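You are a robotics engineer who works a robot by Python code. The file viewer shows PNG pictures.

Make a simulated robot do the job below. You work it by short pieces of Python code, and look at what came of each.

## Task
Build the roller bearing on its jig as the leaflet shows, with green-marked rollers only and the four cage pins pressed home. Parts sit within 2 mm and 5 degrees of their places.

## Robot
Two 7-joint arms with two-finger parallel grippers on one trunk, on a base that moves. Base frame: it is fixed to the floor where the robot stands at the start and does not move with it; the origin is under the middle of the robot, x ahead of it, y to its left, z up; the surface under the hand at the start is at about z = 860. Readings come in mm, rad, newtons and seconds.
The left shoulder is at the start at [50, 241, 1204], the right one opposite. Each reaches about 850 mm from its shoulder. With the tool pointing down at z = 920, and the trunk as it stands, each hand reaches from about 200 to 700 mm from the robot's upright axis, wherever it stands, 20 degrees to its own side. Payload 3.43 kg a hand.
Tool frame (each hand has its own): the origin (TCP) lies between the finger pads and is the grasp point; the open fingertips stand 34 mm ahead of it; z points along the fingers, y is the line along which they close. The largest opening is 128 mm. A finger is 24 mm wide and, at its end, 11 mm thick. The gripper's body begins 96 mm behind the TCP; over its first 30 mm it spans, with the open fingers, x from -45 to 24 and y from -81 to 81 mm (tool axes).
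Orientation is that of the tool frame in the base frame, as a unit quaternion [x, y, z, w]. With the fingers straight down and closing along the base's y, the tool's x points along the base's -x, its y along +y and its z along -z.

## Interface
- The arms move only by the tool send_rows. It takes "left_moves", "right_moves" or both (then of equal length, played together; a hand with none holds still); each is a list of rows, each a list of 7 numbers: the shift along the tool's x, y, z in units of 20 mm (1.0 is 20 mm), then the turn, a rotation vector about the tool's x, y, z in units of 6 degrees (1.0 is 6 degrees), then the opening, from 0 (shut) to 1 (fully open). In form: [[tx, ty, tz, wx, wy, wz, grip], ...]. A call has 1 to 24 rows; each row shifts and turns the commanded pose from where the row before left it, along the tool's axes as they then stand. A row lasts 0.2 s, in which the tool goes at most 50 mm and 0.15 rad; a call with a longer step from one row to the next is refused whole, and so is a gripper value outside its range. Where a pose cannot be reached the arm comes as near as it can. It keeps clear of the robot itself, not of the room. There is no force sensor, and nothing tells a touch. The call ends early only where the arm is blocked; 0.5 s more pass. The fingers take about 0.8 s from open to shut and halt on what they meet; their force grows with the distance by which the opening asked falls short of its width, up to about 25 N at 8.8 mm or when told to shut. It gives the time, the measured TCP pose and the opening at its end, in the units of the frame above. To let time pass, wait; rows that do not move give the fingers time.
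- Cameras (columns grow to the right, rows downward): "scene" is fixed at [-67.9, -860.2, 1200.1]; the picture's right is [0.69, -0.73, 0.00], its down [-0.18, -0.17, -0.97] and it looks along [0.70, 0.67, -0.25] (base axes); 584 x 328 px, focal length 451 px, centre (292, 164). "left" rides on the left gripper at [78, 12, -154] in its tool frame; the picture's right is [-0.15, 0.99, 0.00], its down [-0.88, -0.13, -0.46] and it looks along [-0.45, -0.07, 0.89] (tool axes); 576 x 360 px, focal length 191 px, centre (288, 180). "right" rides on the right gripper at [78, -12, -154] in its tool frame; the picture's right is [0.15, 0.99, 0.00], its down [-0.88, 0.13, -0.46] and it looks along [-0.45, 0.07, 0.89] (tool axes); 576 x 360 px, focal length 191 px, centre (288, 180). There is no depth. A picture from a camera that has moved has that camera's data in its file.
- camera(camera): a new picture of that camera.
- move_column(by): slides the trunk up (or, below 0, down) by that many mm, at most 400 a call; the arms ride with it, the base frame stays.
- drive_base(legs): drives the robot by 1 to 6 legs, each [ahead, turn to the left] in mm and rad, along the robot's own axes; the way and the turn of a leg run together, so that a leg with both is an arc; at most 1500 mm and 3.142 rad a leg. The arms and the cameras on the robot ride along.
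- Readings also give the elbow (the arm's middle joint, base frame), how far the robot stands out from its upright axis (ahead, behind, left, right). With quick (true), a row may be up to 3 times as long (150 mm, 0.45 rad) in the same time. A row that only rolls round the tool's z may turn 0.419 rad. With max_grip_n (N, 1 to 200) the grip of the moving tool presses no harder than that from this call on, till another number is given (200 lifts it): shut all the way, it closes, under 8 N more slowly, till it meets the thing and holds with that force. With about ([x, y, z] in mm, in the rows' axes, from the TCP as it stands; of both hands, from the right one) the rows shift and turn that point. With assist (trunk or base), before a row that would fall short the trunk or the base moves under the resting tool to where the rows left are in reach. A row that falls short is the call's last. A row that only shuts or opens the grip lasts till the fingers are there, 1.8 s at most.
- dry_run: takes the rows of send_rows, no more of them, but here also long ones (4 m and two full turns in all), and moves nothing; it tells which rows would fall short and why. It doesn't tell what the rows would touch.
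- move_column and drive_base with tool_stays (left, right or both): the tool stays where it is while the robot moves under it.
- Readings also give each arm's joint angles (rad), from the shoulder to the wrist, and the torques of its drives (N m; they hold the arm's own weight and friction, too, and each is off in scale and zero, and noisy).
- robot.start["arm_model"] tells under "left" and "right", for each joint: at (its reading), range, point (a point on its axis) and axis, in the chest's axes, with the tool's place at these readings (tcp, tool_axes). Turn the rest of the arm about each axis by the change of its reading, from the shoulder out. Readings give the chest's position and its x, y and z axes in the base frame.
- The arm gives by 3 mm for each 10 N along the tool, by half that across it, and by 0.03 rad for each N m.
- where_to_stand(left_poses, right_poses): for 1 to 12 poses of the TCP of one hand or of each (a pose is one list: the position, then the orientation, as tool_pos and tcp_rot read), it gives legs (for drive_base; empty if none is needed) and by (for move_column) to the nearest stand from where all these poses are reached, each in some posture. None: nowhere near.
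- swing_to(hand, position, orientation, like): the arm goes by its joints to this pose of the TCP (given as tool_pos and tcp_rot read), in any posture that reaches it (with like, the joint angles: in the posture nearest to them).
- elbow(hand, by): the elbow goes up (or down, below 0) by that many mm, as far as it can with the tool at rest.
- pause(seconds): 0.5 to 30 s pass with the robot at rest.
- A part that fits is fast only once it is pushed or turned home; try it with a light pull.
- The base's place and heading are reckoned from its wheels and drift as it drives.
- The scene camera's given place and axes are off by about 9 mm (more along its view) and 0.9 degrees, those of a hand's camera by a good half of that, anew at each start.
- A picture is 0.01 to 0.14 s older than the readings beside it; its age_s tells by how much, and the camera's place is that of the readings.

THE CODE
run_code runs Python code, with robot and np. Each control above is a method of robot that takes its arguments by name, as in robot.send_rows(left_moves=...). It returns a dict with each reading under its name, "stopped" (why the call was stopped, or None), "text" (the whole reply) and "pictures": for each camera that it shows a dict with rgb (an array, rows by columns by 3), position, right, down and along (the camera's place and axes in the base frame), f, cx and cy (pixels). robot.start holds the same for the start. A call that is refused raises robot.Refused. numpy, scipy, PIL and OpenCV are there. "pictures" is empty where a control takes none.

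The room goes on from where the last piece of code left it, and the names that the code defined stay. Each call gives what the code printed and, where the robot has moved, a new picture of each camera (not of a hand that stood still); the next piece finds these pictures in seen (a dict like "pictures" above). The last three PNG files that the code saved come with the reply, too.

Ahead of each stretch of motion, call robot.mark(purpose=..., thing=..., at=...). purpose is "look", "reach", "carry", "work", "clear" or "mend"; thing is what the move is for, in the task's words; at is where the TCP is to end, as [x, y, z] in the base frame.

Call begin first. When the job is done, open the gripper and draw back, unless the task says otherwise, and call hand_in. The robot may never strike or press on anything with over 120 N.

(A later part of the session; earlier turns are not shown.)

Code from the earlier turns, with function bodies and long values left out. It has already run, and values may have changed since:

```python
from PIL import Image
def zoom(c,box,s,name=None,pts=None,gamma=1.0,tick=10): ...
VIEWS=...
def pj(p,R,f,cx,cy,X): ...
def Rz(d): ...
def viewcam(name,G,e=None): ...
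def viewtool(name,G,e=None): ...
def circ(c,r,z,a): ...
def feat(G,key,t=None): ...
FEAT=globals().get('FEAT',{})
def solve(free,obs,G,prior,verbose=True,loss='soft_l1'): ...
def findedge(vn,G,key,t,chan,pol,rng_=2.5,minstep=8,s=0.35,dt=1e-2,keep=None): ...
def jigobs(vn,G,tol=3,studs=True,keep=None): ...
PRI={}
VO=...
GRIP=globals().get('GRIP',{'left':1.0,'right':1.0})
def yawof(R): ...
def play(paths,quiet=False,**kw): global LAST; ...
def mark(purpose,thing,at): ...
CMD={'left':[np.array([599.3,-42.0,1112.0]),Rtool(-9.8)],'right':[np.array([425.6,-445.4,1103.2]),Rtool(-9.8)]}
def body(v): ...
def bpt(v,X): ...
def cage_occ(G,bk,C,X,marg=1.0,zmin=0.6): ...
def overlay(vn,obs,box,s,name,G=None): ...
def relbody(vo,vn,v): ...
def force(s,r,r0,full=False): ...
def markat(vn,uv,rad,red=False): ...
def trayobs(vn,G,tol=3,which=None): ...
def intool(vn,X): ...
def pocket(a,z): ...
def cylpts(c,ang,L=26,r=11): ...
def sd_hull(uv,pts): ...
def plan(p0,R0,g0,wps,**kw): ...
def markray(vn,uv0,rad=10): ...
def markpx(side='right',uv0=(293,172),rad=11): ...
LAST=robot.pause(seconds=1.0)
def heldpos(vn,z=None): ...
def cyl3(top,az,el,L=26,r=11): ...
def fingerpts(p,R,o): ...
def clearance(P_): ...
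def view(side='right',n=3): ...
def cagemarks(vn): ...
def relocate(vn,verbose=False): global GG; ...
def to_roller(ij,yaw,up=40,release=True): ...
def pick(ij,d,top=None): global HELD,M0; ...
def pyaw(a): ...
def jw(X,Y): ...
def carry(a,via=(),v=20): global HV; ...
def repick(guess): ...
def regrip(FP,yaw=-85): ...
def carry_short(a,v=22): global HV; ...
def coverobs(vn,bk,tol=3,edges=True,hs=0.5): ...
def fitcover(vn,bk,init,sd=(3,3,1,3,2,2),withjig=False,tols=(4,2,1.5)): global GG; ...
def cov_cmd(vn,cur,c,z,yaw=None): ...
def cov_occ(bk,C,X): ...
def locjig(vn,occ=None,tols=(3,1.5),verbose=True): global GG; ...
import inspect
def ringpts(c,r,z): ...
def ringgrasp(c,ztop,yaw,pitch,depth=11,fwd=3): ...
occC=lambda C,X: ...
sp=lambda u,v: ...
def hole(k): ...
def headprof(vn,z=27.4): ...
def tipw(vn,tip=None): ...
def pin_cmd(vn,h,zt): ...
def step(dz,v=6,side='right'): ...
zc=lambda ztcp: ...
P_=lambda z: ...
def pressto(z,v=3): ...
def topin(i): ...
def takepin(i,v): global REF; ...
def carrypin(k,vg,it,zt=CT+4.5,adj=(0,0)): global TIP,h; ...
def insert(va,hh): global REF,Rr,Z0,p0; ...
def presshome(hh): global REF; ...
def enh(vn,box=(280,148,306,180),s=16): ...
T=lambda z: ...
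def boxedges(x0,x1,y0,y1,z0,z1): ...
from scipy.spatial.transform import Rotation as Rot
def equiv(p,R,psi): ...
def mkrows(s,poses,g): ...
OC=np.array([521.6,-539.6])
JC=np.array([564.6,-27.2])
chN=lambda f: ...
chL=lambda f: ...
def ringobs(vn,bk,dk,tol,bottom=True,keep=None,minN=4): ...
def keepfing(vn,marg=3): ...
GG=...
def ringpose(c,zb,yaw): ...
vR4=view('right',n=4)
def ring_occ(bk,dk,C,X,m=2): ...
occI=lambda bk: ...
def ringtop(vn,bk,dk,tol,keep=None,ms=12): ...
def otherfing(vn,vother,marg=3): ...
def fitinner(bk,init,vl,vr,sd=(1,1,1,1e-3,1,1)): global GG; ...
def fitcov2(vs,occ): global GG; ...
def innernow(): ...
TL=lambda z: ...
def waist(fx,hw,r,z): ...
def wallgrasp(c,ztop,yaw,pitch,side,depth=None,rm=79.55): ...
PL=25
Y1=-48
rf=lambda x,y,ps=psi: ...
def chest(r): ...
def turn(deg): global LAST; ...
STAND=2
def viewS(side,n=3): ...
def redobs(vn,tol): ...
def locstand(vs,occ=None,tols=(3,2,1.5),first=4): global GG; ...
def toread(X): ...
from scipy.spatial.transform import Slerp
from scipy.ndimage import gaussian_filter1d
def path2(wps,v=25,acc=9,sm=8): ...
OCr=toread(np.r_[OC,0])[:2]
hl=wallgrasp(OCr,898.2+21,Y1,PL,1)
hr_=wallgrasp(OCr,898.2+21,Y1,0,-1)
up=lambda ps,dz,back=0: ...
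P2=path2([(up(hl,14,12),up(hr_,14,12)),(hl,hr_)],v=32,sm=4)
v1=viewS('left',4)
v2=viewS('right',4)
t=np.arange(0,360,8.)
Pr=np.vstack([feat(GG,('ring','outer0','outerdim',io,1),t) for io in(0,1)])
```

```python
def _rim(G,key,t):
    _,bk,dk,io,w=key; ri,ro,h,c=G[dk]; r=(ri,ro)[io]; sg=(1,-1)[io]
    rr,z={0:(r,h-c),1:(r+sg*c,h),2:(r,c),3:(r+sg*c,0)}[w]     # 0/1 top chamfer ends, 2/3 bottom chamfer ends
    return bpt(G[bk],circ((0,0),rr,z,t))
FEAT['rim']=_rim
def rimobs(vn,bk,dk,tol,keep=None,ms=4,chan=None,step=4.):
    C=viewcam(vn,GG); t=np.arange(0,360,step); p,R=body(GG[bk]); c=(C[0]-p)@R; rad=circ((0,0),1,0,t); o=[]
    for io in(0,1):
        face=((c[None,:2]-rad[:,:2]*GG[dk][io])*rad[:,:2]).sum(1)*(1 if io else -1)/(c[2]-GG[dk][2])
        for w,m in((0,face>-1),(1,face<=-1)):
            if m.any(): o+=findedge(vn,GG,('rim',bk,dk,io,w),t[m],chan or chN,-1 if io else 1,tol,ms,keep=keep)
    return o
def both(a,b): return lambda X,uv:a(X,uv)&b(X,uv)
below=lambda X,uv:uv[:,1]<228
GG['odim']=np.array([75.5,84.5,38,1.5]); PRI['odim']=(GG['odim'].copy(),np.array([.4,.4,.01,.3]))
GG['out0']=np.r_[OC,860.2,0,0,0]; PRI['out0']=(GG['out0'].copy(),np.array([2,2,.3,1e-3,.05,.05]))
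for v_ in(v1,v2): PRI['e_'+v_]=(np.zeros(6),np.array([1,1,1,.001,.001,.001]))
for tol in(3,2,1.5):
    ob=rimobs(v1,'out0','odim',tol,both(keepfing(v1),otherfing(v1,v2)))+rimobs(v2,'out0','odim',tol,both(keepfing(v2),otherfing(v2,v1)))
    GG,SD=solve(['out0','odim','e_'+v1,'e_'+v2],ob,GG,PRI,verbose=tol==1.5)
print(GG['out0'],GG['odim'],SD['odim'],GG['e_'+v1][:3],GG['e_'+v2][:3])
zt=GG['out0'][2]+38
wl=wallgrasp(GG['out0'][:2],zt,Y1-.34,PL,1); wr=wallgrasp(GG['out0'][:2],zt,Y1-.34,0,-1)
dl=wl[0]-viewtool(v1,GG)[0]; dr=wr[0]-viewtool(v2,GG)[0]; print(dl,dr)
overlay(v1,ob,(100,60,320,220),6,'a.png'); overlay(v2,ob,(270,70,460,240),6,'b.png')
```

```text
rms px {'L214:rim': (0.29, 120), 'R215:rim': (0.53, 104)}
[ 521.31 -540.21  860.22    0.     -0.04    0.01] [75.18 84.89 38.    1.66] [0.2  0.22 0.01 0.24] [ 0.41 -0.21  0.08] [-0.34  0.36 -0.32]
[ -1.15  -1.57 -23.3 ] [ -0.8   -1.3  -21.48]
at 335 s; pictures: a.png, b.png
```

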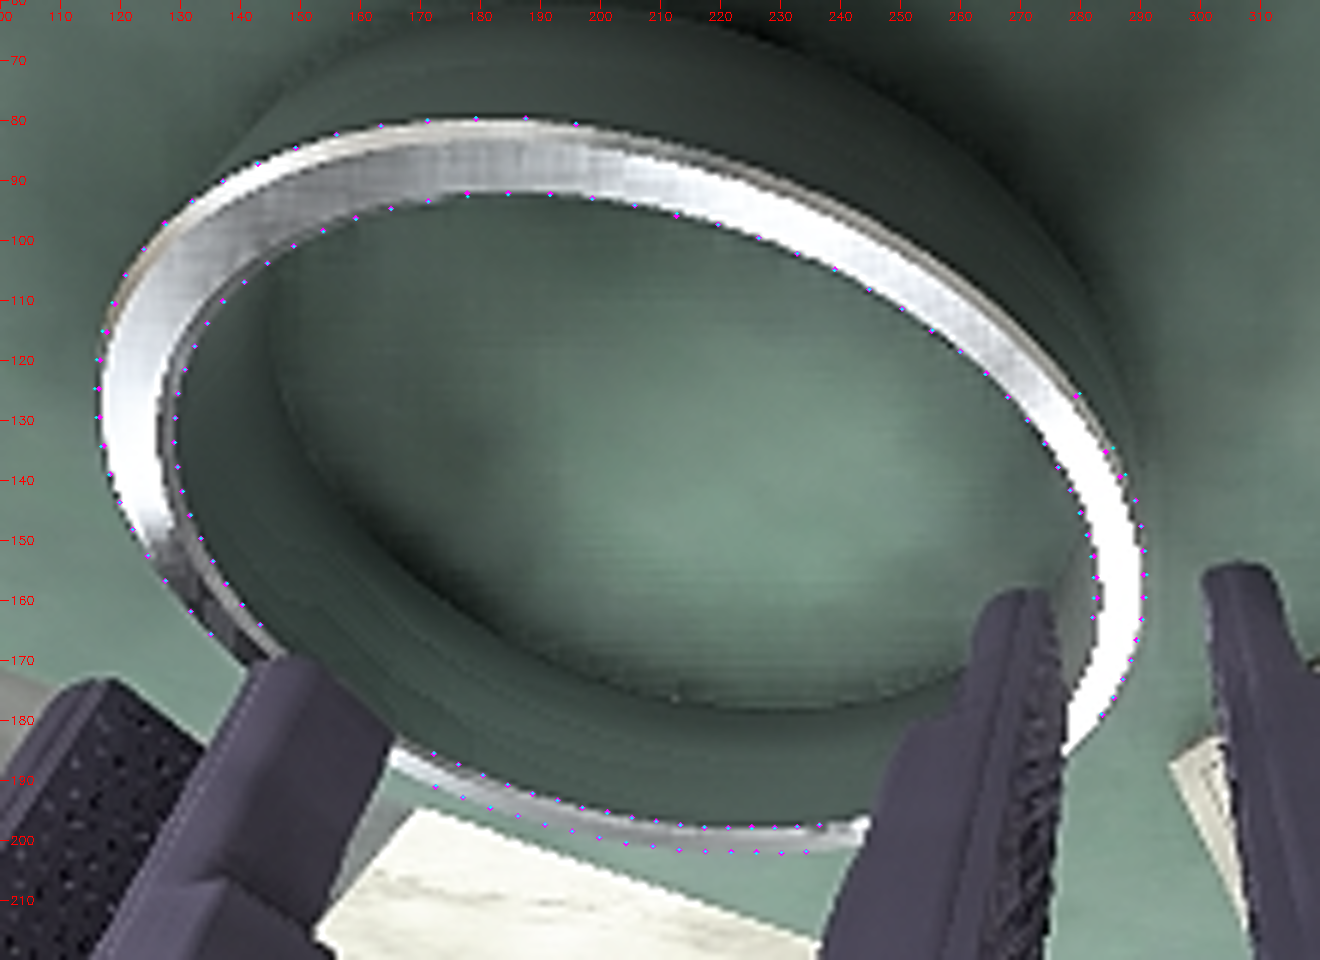

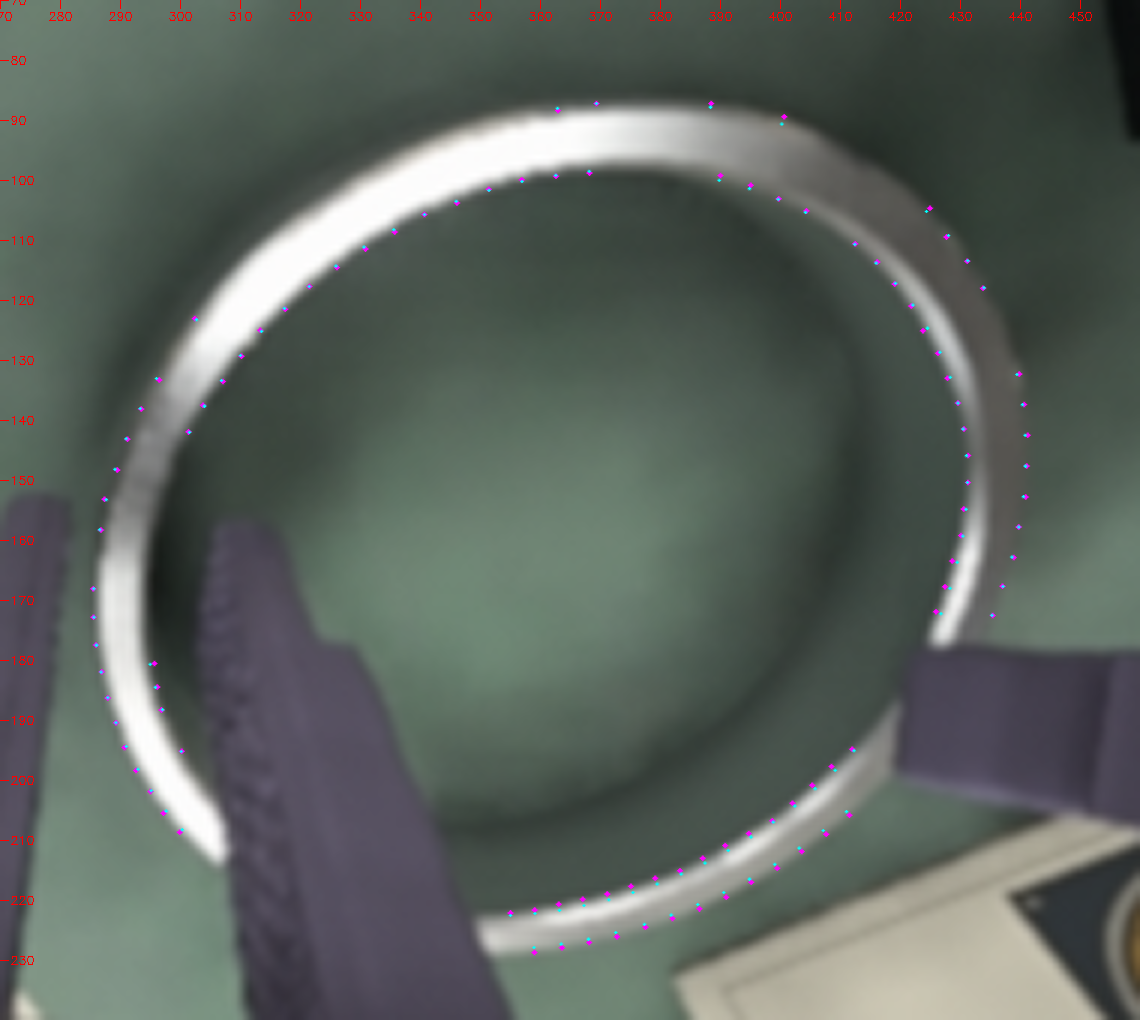

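```python
cl=CMD['left'][0]+dl*[.8,.8,1]; cr=CMD['right'][0]+dr*[.8,.8,1]
play(path2([((cl,CMD['left'][1]),(cr,CMD['right'][1]))],v=8,acc=4))
def handsvsring(bk='out0'):
    global GG
    a=viewS('left',3); b=viewS('right',3)
    for v_ in(a,b): PRI['e_'+v_]=(np.zeros(6),np.array([1.5,1.5,1.5,.001,.001,.001]))
    for tol in(3,2,1.5):
        ob=rimobs(a,bk,'odim',tol,both(keepfing(a),otherfing(a,b)))+rimobs(b,bk,'odim',tol,both(keepfing(b),otherfing(b,a)))
        GG,SD=solve(['e_'+a,'e_'+b],ob,GG,PRI,verbose=tol==1.5)
    return a,b,ob
v3,v4,ob=handsvsring()
el=(viewtool(v3,GG)[0]-wl[0])@Rz(Y1); er=(viewtool(v4,GG)[0]-wr[0])@Rz(Y1); print('errors ahead,left,up',el,er)
```

```text
left t 336.3 pos [ 576.8 -477.2  923.4] off [0.46 0.75 1.12] rot off [0.07 0.21 0.15] open 24.5 q [ 1.51 -0.07 -1.7   0.98  1.22 -1.2   1.06] chest z 1198.2
right t 336.3 pos [ 464.6 -592.   924.5] off [-0.16 -0.72  1.28] rot off [0.15 0.06 0.1 ] open 23.8 q [ 1.49  0.38 -1.53  0.86 -1.63  1.52 -2.57] chest z 1198.2
rms px {'L216:rim': (0.34, 107), 'R217:rim': (0.46, 92)}
errors ahead,left,up [-0.09 -0.   -0.88] [0.84 0.26 0.23]
at 336 s; pictures: scene, right, left
```

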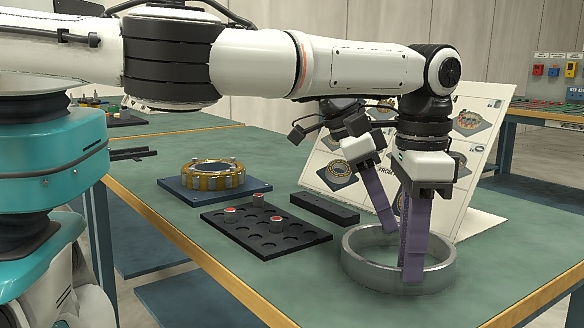

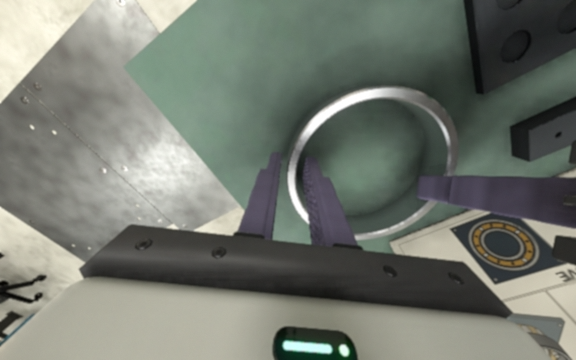

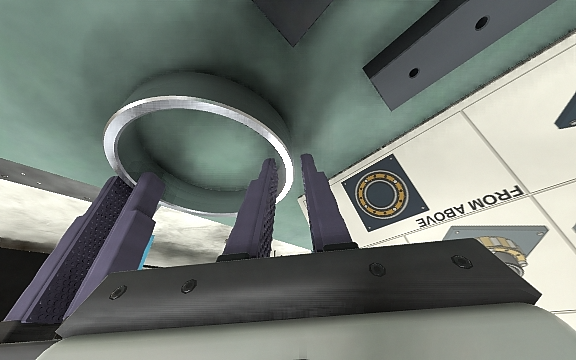

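```python
play({s:[(CMD[s][0],CMD[s][1],0.)] for s in('left','right')})
REF=LAST
v5,v6,ob=handsvsring()
inL=intool(v5,GG['out0'][:3]); inR=intool(v6,GG['out0'][:3]); print(inL,inR)
mark('carry','outer ring',list(wallgrasp(JC,921,-45,0,-1)[0]))
play(path2([tuple((CMD[s][0]+[0,0,15],CMD[s][1]) for s in('left','right'))],v=5,acc=3))
print('F',np.round(force('left',LAST,REF),1),np.round(force('right',LAST,REF),1))
v7=viewS('left',3); v8=viewS('right',3)
def ringin(vn,ref,bk,tols=(3,2,1.5),other=None):
    """fit the ring in one hand's picture; report its change against the pose at the grasp"""
    global GG
    init=relbody(ref,vn,GG['out0']); init2=init.copy(); GG[bk]=init2; PRI[bk]=(init.copy(),np.array([3,3,3,1e-3,3,3.]))
    for tol in tols:
        ob=rimobs(vn,bk,'odim',tol,both(keepfing(vn),otherfing(vn,other))); GG,SD=solve([bk],ob,GG,PRI,verbose=tol==tols[-1])
    print(vn,'rigid',init,'fit',GG[bk],'change',GG[bk]-init); return ob
o1=ringin(v7,v5,'outL',other=v8); o2=ringin(v8,v6,'outR',other=v7)
```

```text
left t 337.1 pos [ 576.9 -476.9  923.6] off [0.56 1.05 1.32] rot off [ 0.07  0.03 -0.24] open 10.0 q [ 1.51 -0.06 -1.7   0.98  1.21 -1.2   1.05] chest z 1198.2
right t 337.1 pos [ 464.4 -592.1  924.5] off [-0.36 -0.82  1.28] rot off [0.15 0.06 0.1 ] open 9.9 q [ 1.49  0.38 -1.54  0.86 -1.63  1.52 -2.57] chest z 1198.2
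rms px {'L218:rim': (0.3, 96), 'R219:rim': (0.58, 84)}
[ 17.69 -79.73  62.  ] [ 0.67 79.32 63.72]
left t 338.3 pos [ 576.4 -477.8  938.3] off [0.06 0.15 1.02] rot off [0.34 0.21 0.08] open 9.9 q [ 1.53 -0.07 -1.68  0.98  1.23 -1.23  1.04] chest z 1198.9
right t 338.3 pos [ 465.4 -592.1  938.4] off [ 0.64 -0.82  0.18] rot off [-0.16  0.2   0.1 ] open 10.1 q [ 1.51  0.38 -1.53  0.87 -1.63  1.55 -2.56] chest z 1198.9
F [ 1.4  3.4 -5.3 -0.2  0.4 -0.1] [ 0.3 -1.9 -8.1 -0.1  0.3  0.1]
rms px {'L220:rim': (0.21, 93)}
L220 rigid [ 521.38 -541.5   874.26    0.31    0.25    0.2 ] fit [ 521.3  -541.88  874.46    0.31   -0.33    0.25] change [-0.08 -0.38  0.2   0.   -0.57  0.05]
rms px {'R221:rim': (0.46, 92)}
R221 rigid [ 521.12 -541.22  873.98    0.1    -0.33    0.23] fit [ 520.61 -541.15  873.96    0.1    -0.41    0.65] change [-0.51  0.07 -0.02  0.   -0.08  0.42]
at 338 s; pictures: scene, right, left
```

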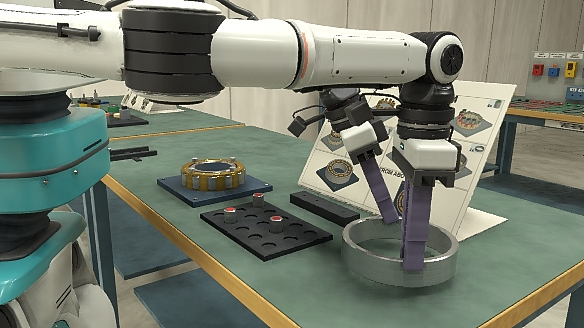

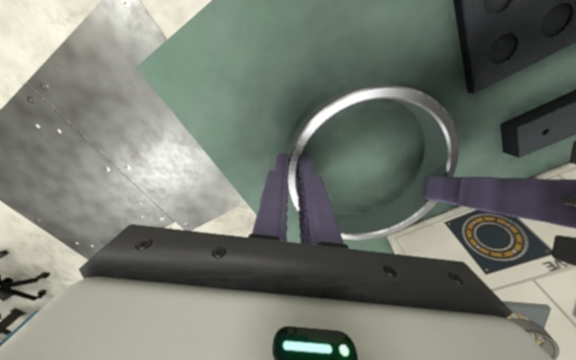

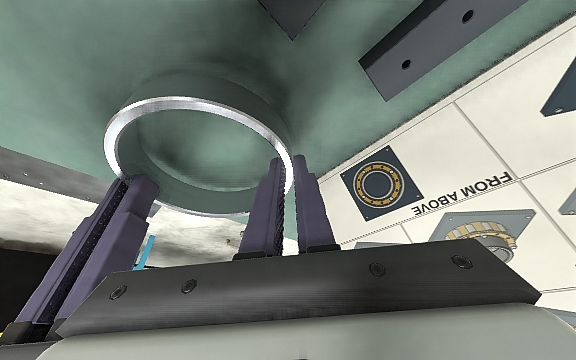

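```python
def ringpath(c0,wps,v=18,acc=5,sm=6):
    """move the ring rigidly in both hands. c0: its centre now (command frame); wps: [(centre,yaw change deg)]"""
    K=[(np.array(c0,float),0.)]+[(np.array(c,float),y) for c,y in wps]; d=[0]
    for a,b in zip(K[:-1],K[1:]): d.append(d[-1]+max(1e-3,np.linalg.norm(b[0]-a[0])+abs(np.radians(b[1]-a[1]))*80))
    d=np.array(d); Lt=d[-1]; s=np.linspace(0,Lt,max(int(Lt*2),8)+1); A=np.array([np.r_[k[0],k[1]] for k in K])
    Pd=np.c_[[np.interp(s,d,A[:,j]) for j in range(4)]].T
    if sm and len(K)>2:
        m=min(len(s)-2,int(sm*8)); ext=np.vstack([2*Pd[0]-Pd[m:0:-1],Pd,2*Pd[-1]-Pd[-2:-m-2:-1]]); Pd=gaussian_filter1d(ext,sm*2,axis=0)[m:-m]
    n=1
    while True:
        k=np.arange(1,n+1); st=np.minimum(np.minimum(k,n+1-k)*acc,v)
        if st.sum()>=Lt: break
        n+=1
    ss=np.minimum(np.cumsum(st)*Lt/st.sum(),Lt); X=np.c_[[np.interp(ss,s,Pd[:,j]) for j in range(4)]].T; X[-1]=A[-1]
    return {sd:[(x[:3]+Rz(x[3])@(CMD[sd][0]-K[0][0]),Rz(x[3])@CMD[sd][1],GRIP[sd]) for x in X] for sd in('left','right')}
def dry2(P2):
    return robot.dry_run(**{s+'_moves':mkrows(s,[(q[0],q[1]) for q in P2[s]],0.) for s in P2})['text']
c0=toread(np.r_[521.1,-541.4,874.2]); ch,hd=chest(LAST)
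MIDr=ch[:2]+Rz(hd)[:2,:2]@np.array([440,-70.]); print(c0,MIDr)
dd=np.r_[MIDr-c0[:2],0]
P2=ringpath(c0,[(c0+dd*.12+[0,0,26],-1),(c0+dd*.55+[0,0,52],-6),(np.r_[MIDr,933],-12)])
print(len(P2['left']),dry2(P2))
play(P2)
print('F',np.round(force('left',LAST,REF),1),np.round(force('right',LAST,REF),1))
v7=viewS('left',3); v8=viewS('right',3)
o1=ringin(v7,v5,'outL',other=v8,tols=(2,1.5)); o2=ringin(v8,v6,'outR',other=v7,tols=(2,1.5))
```

```text
[ 524.03 -538.82  874.2 ] [ 432.71 -364.84]
16 every row is in reach
left t 341.9 pos [ 495.8 -315.4  998. ] off [-0.73  0.78  1.92] rot off [0.24 0.25 0.34] open 9.7 q [ 1.69  0.38 -1.64  1.97  1.24 -1.4   1.35] chest z 1195.7
right t 341.9 pos [ 363.5 -404.8  996.9] off [-0.33 -0.96 -0.12] rot off [-0.08  0.31 -0.  ] open 10.1 q [ 1.59  0.68 -1.47  1.93 -1.52  1.68 -1.6 ] chest z 1195.7
F [ 0.6  3.1 -5.2 -0.2 -0.   0.2] [-2.9 -0.1 -2.5 -0.5  0.3 -0.1]
rms px {'L222:rim': (0.32, 48)}
L222 rigid [ 430.2  -366.83  933.97  -11.41    0.14    0.28] fit [ 429.23 -366.43  932.56  -11.41    0.07    0.94] change [-0.97  0.4  -1.41 -0.   -0.07  0.66]
rms px {'R223:rim': (0.33, 37)}
R223 rigid [ 430.03 -366.89  932.94  -12.     -0.3     0.38] fit [ 430.6  -367.54  931.84  -12.      0.27    0.22] change [ 0.57 -0.65 -1.1  -0.    0.57 -0.16]
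at 342 s; pictures: scene, right, left
```

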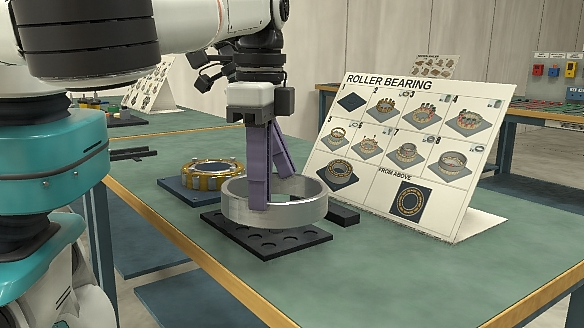

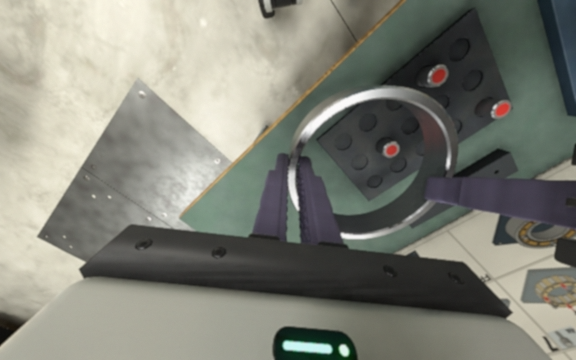

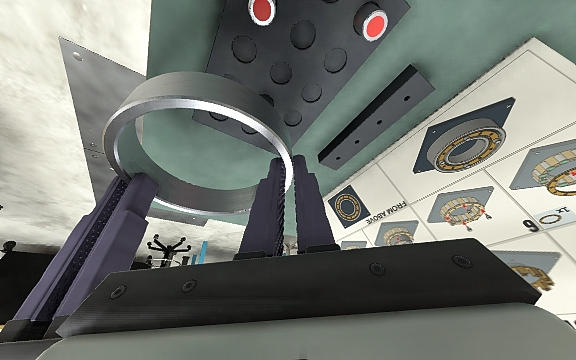

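```python
t=np.arange(0,360,6.)
def rigidpts(vn,ref):
    GG['tmp']=relbody(ref,vn,GG['out0']); return pj(*viewcam(vn,GG),np.vstack([feat(GG,('rim','tmp','odim',io,1),t) for io in(0,1)]))
a=[zoom(VIEWS[v_]['pic'],(95,65,325,230),4,None,pts=rigidpts(v_,v5),tick=20) for v_ in('L220',v7)]
Image.fromarray(np.vstack(a)).save('a.png')
a=[zoom(VIEWS[v_]['pic'],(270,75,480,245),4,None,pts=rigidpts(v_,v6),tick=20) for v_ in('R221',v8)]
Image.fromarray(np.vstack(a)).save('b.png')
```

```text
at 342 s; pictures: a.png, b.png
```

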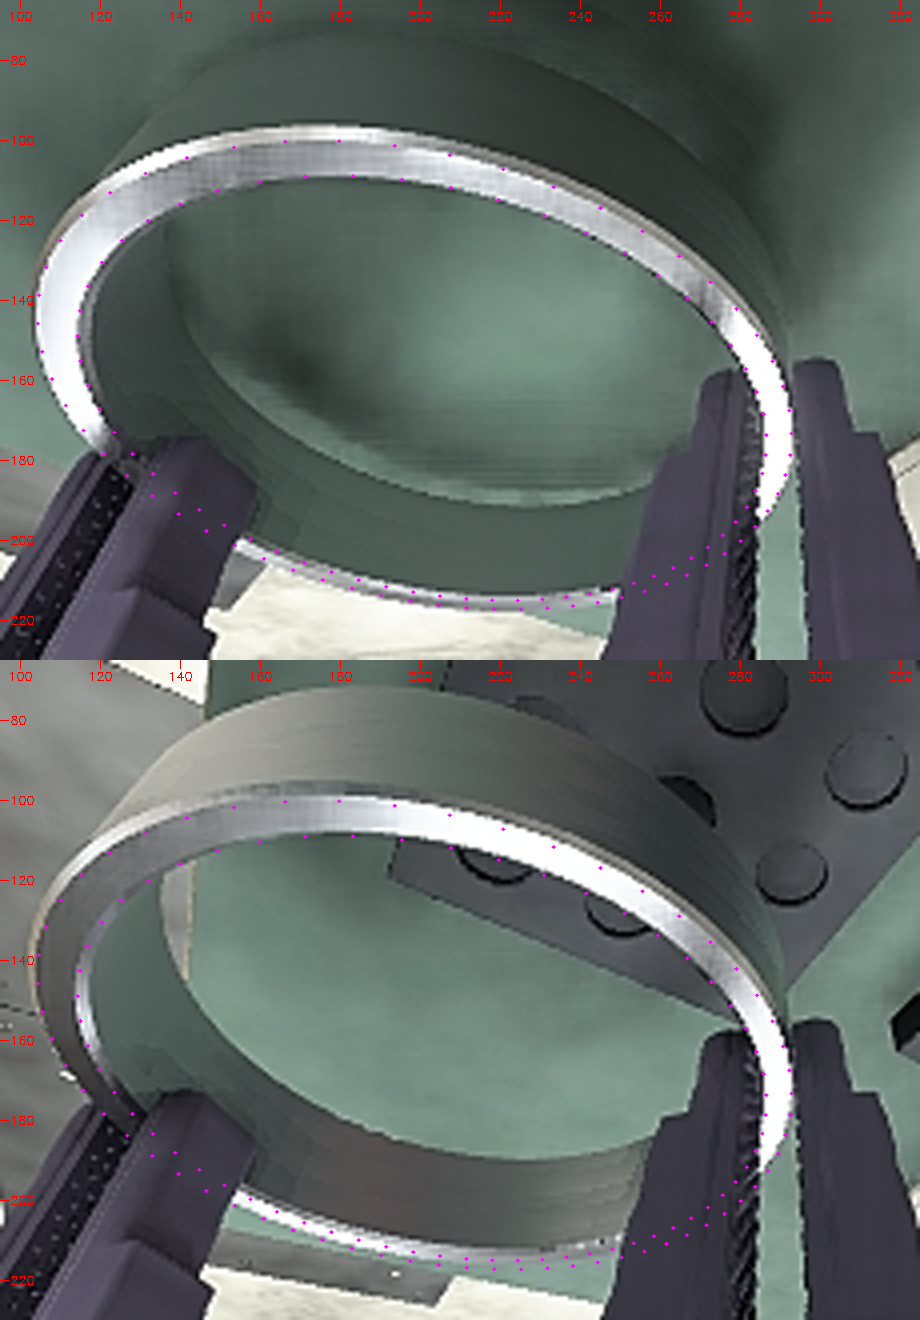

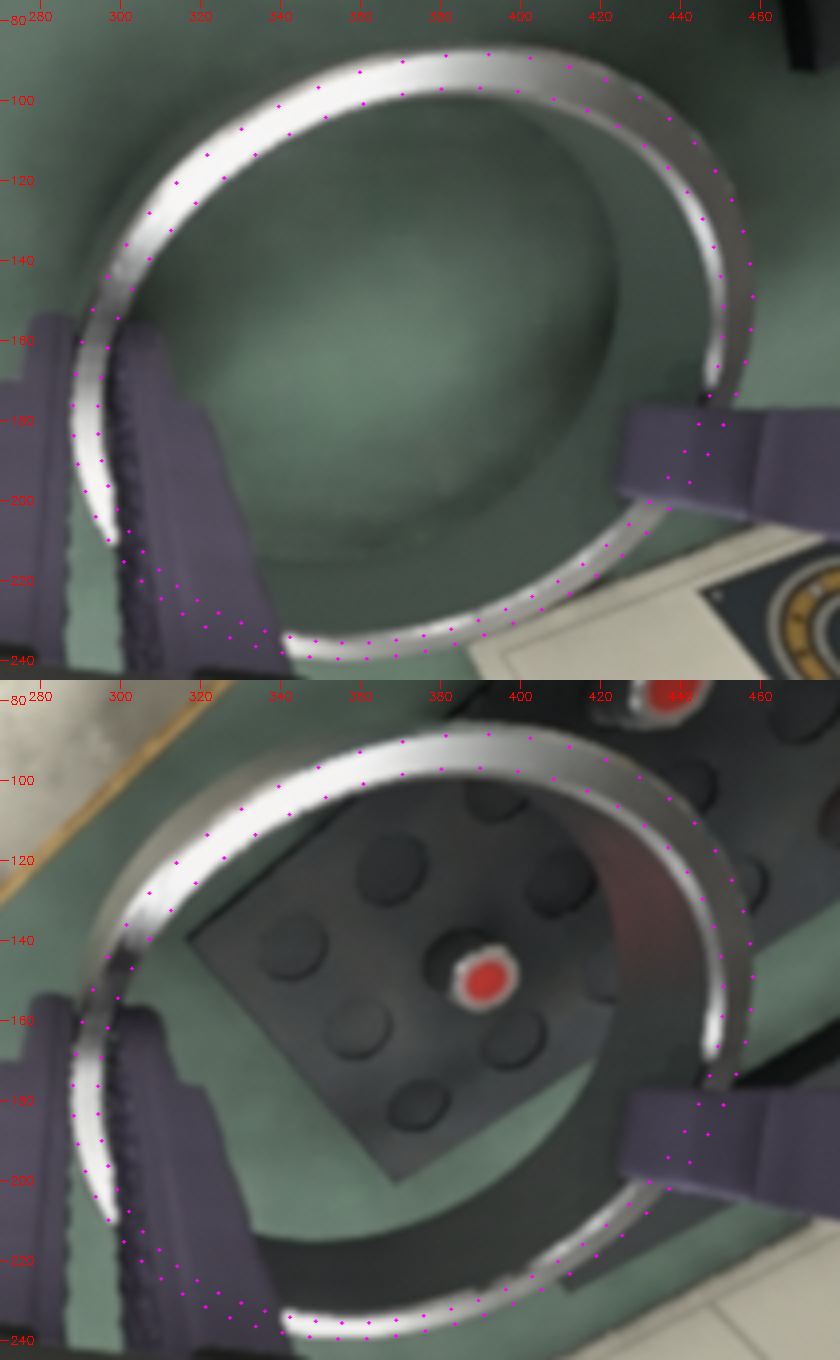

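```python
r=turn(32.5)
STAND=3
GG['stand3']=GG['stand2'].copy()*0.5; PRI['stand3']=(np.zeros(3),np.array([20,20,.04]))
v9=viewS('left',3); v10=viewS('right',3)
print('F',np.round(force('left',LAST,REF),1),np.round(force('right',LAST,REF),1))
a=zoom(VIEWS[v9]['pic'],(95,65,325,230),4,None,pts=rigidpts(v9,v5),tick=20)
b=zoom(VIEWS[v10]['pic'],(260,75,490,245),4,None,pts=rigidpts(v10,v6),tick=20)
Image.fromarray(np.vstack([a,b])).save('a.png')
```

```text
None
chest [ 158.7  -14.2 1195.7] -42.90889510997592 -> [ 158.8  -13.5 1203.2] -10.994166670169 [159.1, -13.2, -0.187]
left t 343.9 pos [606.8 -91.2 997.8] off [1.59 0.03 1.72] rot off [-0.05  0.4   0.44] open 9.7 q [ 1.68  0.38 -1.64  1.97  1.23 -1.39  1.35] chest z 1203.2
right t 343.9 pos [ 540.2 -236.5  997.2] off [ 1.29 -0.71  0.18] rot off [-0.08  0.14  0.07] open 10.1 q [ 1.57  0.69 -1.47  1.93 -1.53  1.67 -1.6 ] chest z 1203.2
F [ 0.   3.6 -4.7 -0.4  0.   0.1] [-3.4 -1.8 -2.6 -0.6 -0.1 -0.1]
at 344 s; pictures: scene, right, left, a.png
```

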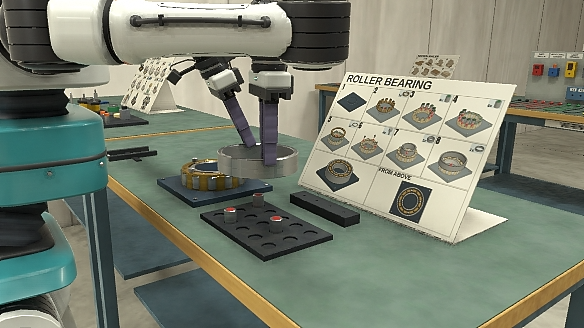

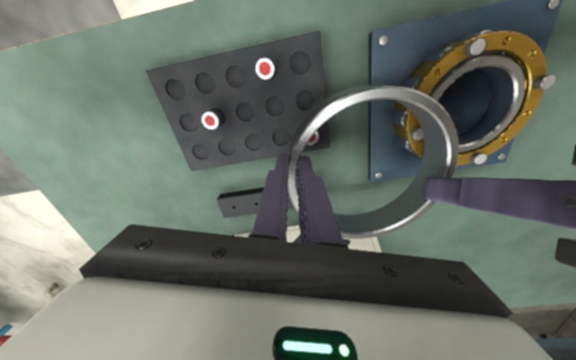

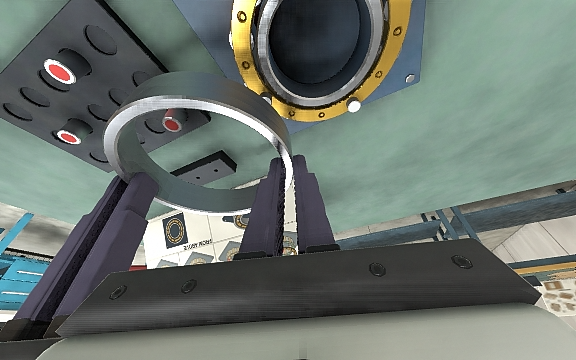

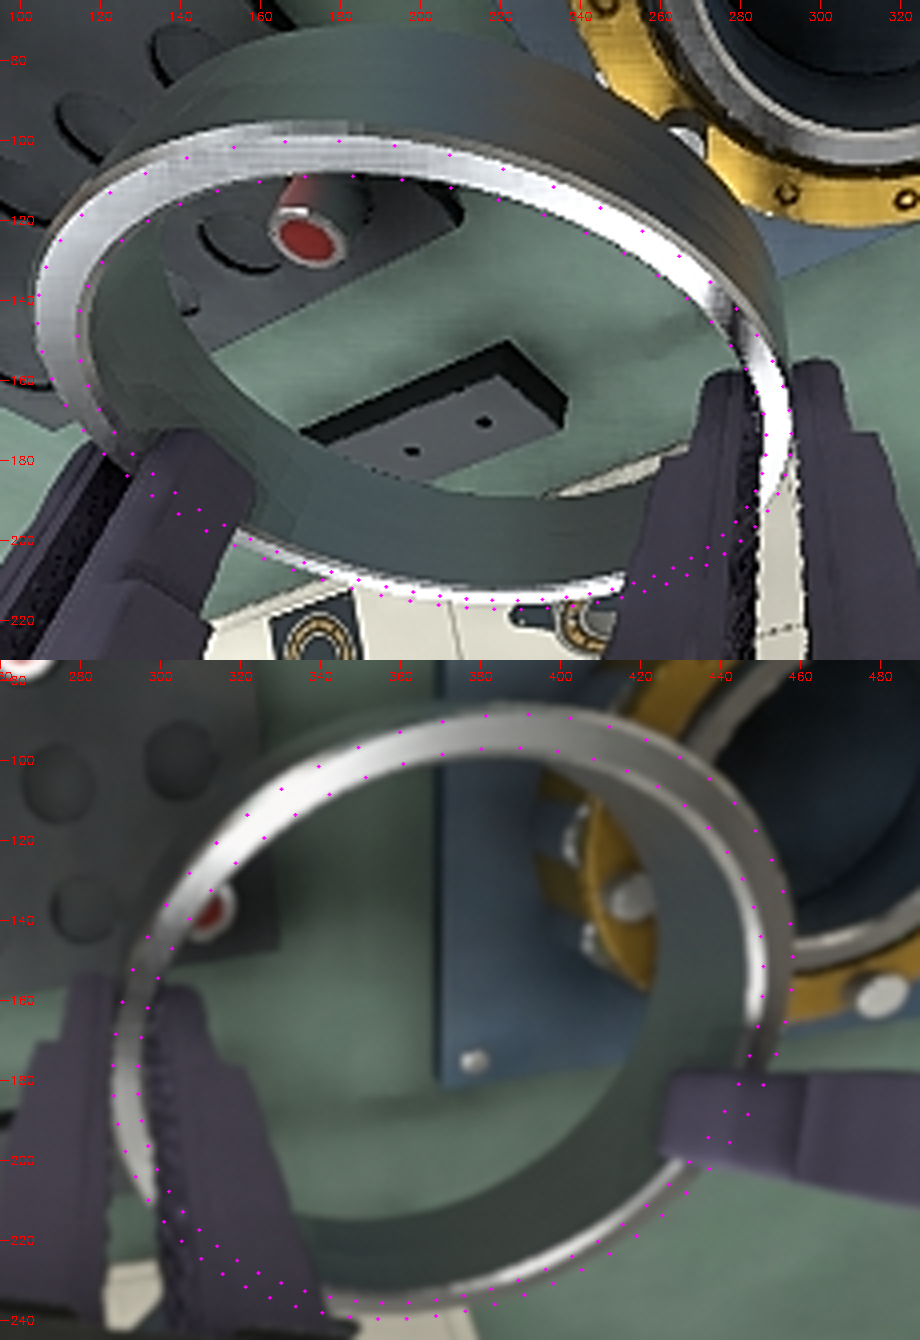

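```python
def out_occ(bk,C,X,m=2):
    p,R=body(GG[bk]); x=(X-p)@R; c=(C[0]-p)@R; out=np.zeros(len(x),bool)
    for z in np.linspace(-2,40,22):
        k=(z-x[:,2])/(c[2]-x[:,2]); q=x+(c-x)*k[:,None]; r=np.hypot(q[:,0],q[:,1]); out|=(k>0)&(r>75.5-m)&(r<84.5+m)
    return out
GG['outN']=relbody(v6,v10,GG['out0'])
occO=lambda C,X:cov_occ('coverJ',C,X)|out_occ('outN',C,X,4)
locstand([v9,v10],occO,first=5)
a=relbody(v5,v9,GG['out0']); b=relbody(v6,v10,GG['out0']); print(a,b)
c0=toread((a[:3]+b[:3])/2-[0,0,.5]); tg=toread(np.r_[564.6,-27.0,926.5])
yawnow=yawof(viewtool(v10,GG)[1]); print(c0,tg,yawnow)
dy=-42-yawnow
P2=ringpath(c0,[(np.r_[tg[:2]+(c0-tg)[:2]*.1,932.5],dy*.93),(tg,dy)],v=16,sm=3)
print(len(P2['left']),dry2(P2))
overlay(v10,VO[v10],(340,0,576,200),5,'a.png')
```

```text
rms px {'L224:rol': (0.07, 6), 'L224:jedge': (0.06, 22), 'L224:bolt': (0.37, 2), 'R225:rol': (0.08, 4), 'R225:jedge': (0.19, 49), 'R225:bolt': (0.53, 6)}
stand [-0.01 -0.03] -0.1036080795357487 [array([-0.01,  0.61,  0.31]), array([ 0.01, -0.61,  0.43])]
[ 578.06 -167.92  934.93   20.84   -0.16    0.24] [ 577.06 -167.94  933.92   20.2    -0.29    0.11]
[ 577.88 -166.86  933.93] [564.66 -25.95 926.5 ] -28.181311384892147
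13 every row is in reach
at 344 s; pictures: scene, a.png
```

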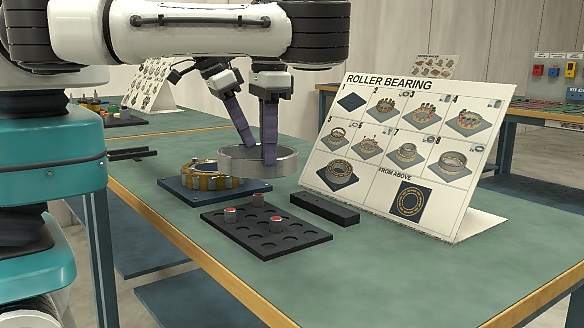

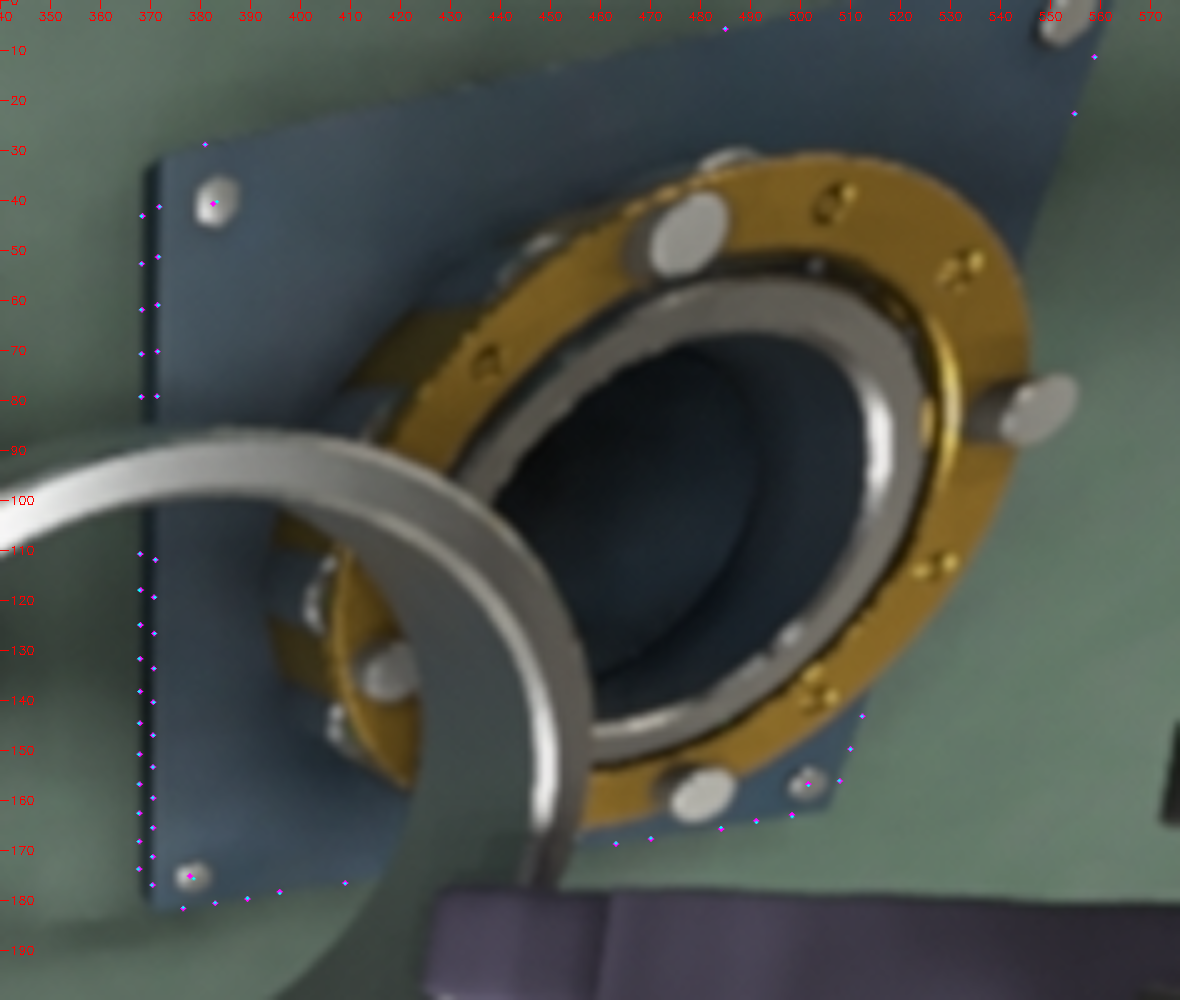

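```python
play(P2)
def chG(f): return f.mean(-1)
def outnow(n=3,show=True):
    global GG
    a=viewS('left',n); b=viewS('right',n)
    GG['outN']=relbody(v6,b,GG['out0'])
    for v_ in(a,b): PRI['e_'+v_]=(np.zeros(6),np.array([.8,.8,.6,.001,.001,.001]))
    for tol in(3,2,1.5):
        for v_,w_ in((a,b),(b,a)):
            C=viewcam(v_,GG); kf=both(keepfing(v_),otherfing(v_,w_))
            kk=lambda X,uv:~cage_occ(GG,'cageJ',C,X,6,-50)&~occO(C,X)&kf(X,uv)
            VO[v_]=redobs(v_,tol)+jigobs(v_,GG,tol,studs=False,keep=kk)
        GG,SD=solve(['e_'+a,'e_'+b],VO[a]+VO[b],GG,PRI,verbose=tol==1.5)
    ra=relbody(v5,a,GG['out0']); rb=relbody(v6,b,GG['out0']); print('rigid L',ra,'R',rb,'sd',SD['e_'+a][:3],SD['e_'+b][:3])
    return a,b,ra,rb
a,b,ra,rb=outnow(4)
GG['outN']=(ra+rb)/2; GG['outN'][3]=0
t=np.arange(0,360,6.)
def show2(a,b):
    P_=np.vstack([feat(GG,('rim','outN','odim',io,1),t) for io in(0,1)]+[feat(GG,('rim','outN','odim',1,2),t)])
    zoom(VIEWS[a]['pic'],(90,30,330,230),5,'a.png',pts=pj(*viewcam(a,GG),P_),tick=20,gamma=.8)
    zoom(VIEWS[b]['pic'],(270,65,480,245),6,'b.png',pts=pj(*viewcam(b,GG),P_),tick=20,gamma=.8)
show2(a,b)
```

```text
left t 347.4 pos [609.1  42.2 992. ] off [-0.17  1.24  3.34] rot off [-0.3   0.31  0.45] open 9.6 q [ 1.65  0.92 -1.65  2.24  1.28 -1.23  0.85] chest z 1202.4
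right t 347.4 pos [511.7 -85.6 989.9] off [ 1.35 -2.02  0.31] rot off [0.   0.   0.07] open 10.1 q [ 1.57  0.27 -1.49  1.89 -1.55  1.64 -0.98] chest z 1202.4
rms px {'L226:rol': (0.27, 2), 'L226:jedge': (0.24, 22), 'L226:bolt': (0.17, 4), 'R227:rol': (0.07, 6), 'R227:jedge': (0.18, 5), 'R227:bolt': (0.27, 4)}
rigid L [564.41 -26.26 928.72   7.12  -0.36   0.25] R [563.41 -26.47 926.06   6.38  -0.21   0.03] sd [0.17 0.37 0.24] [0.21 0.23 0.22]
at 347 s; pictures: scene, right, left, a.png, b.png
```

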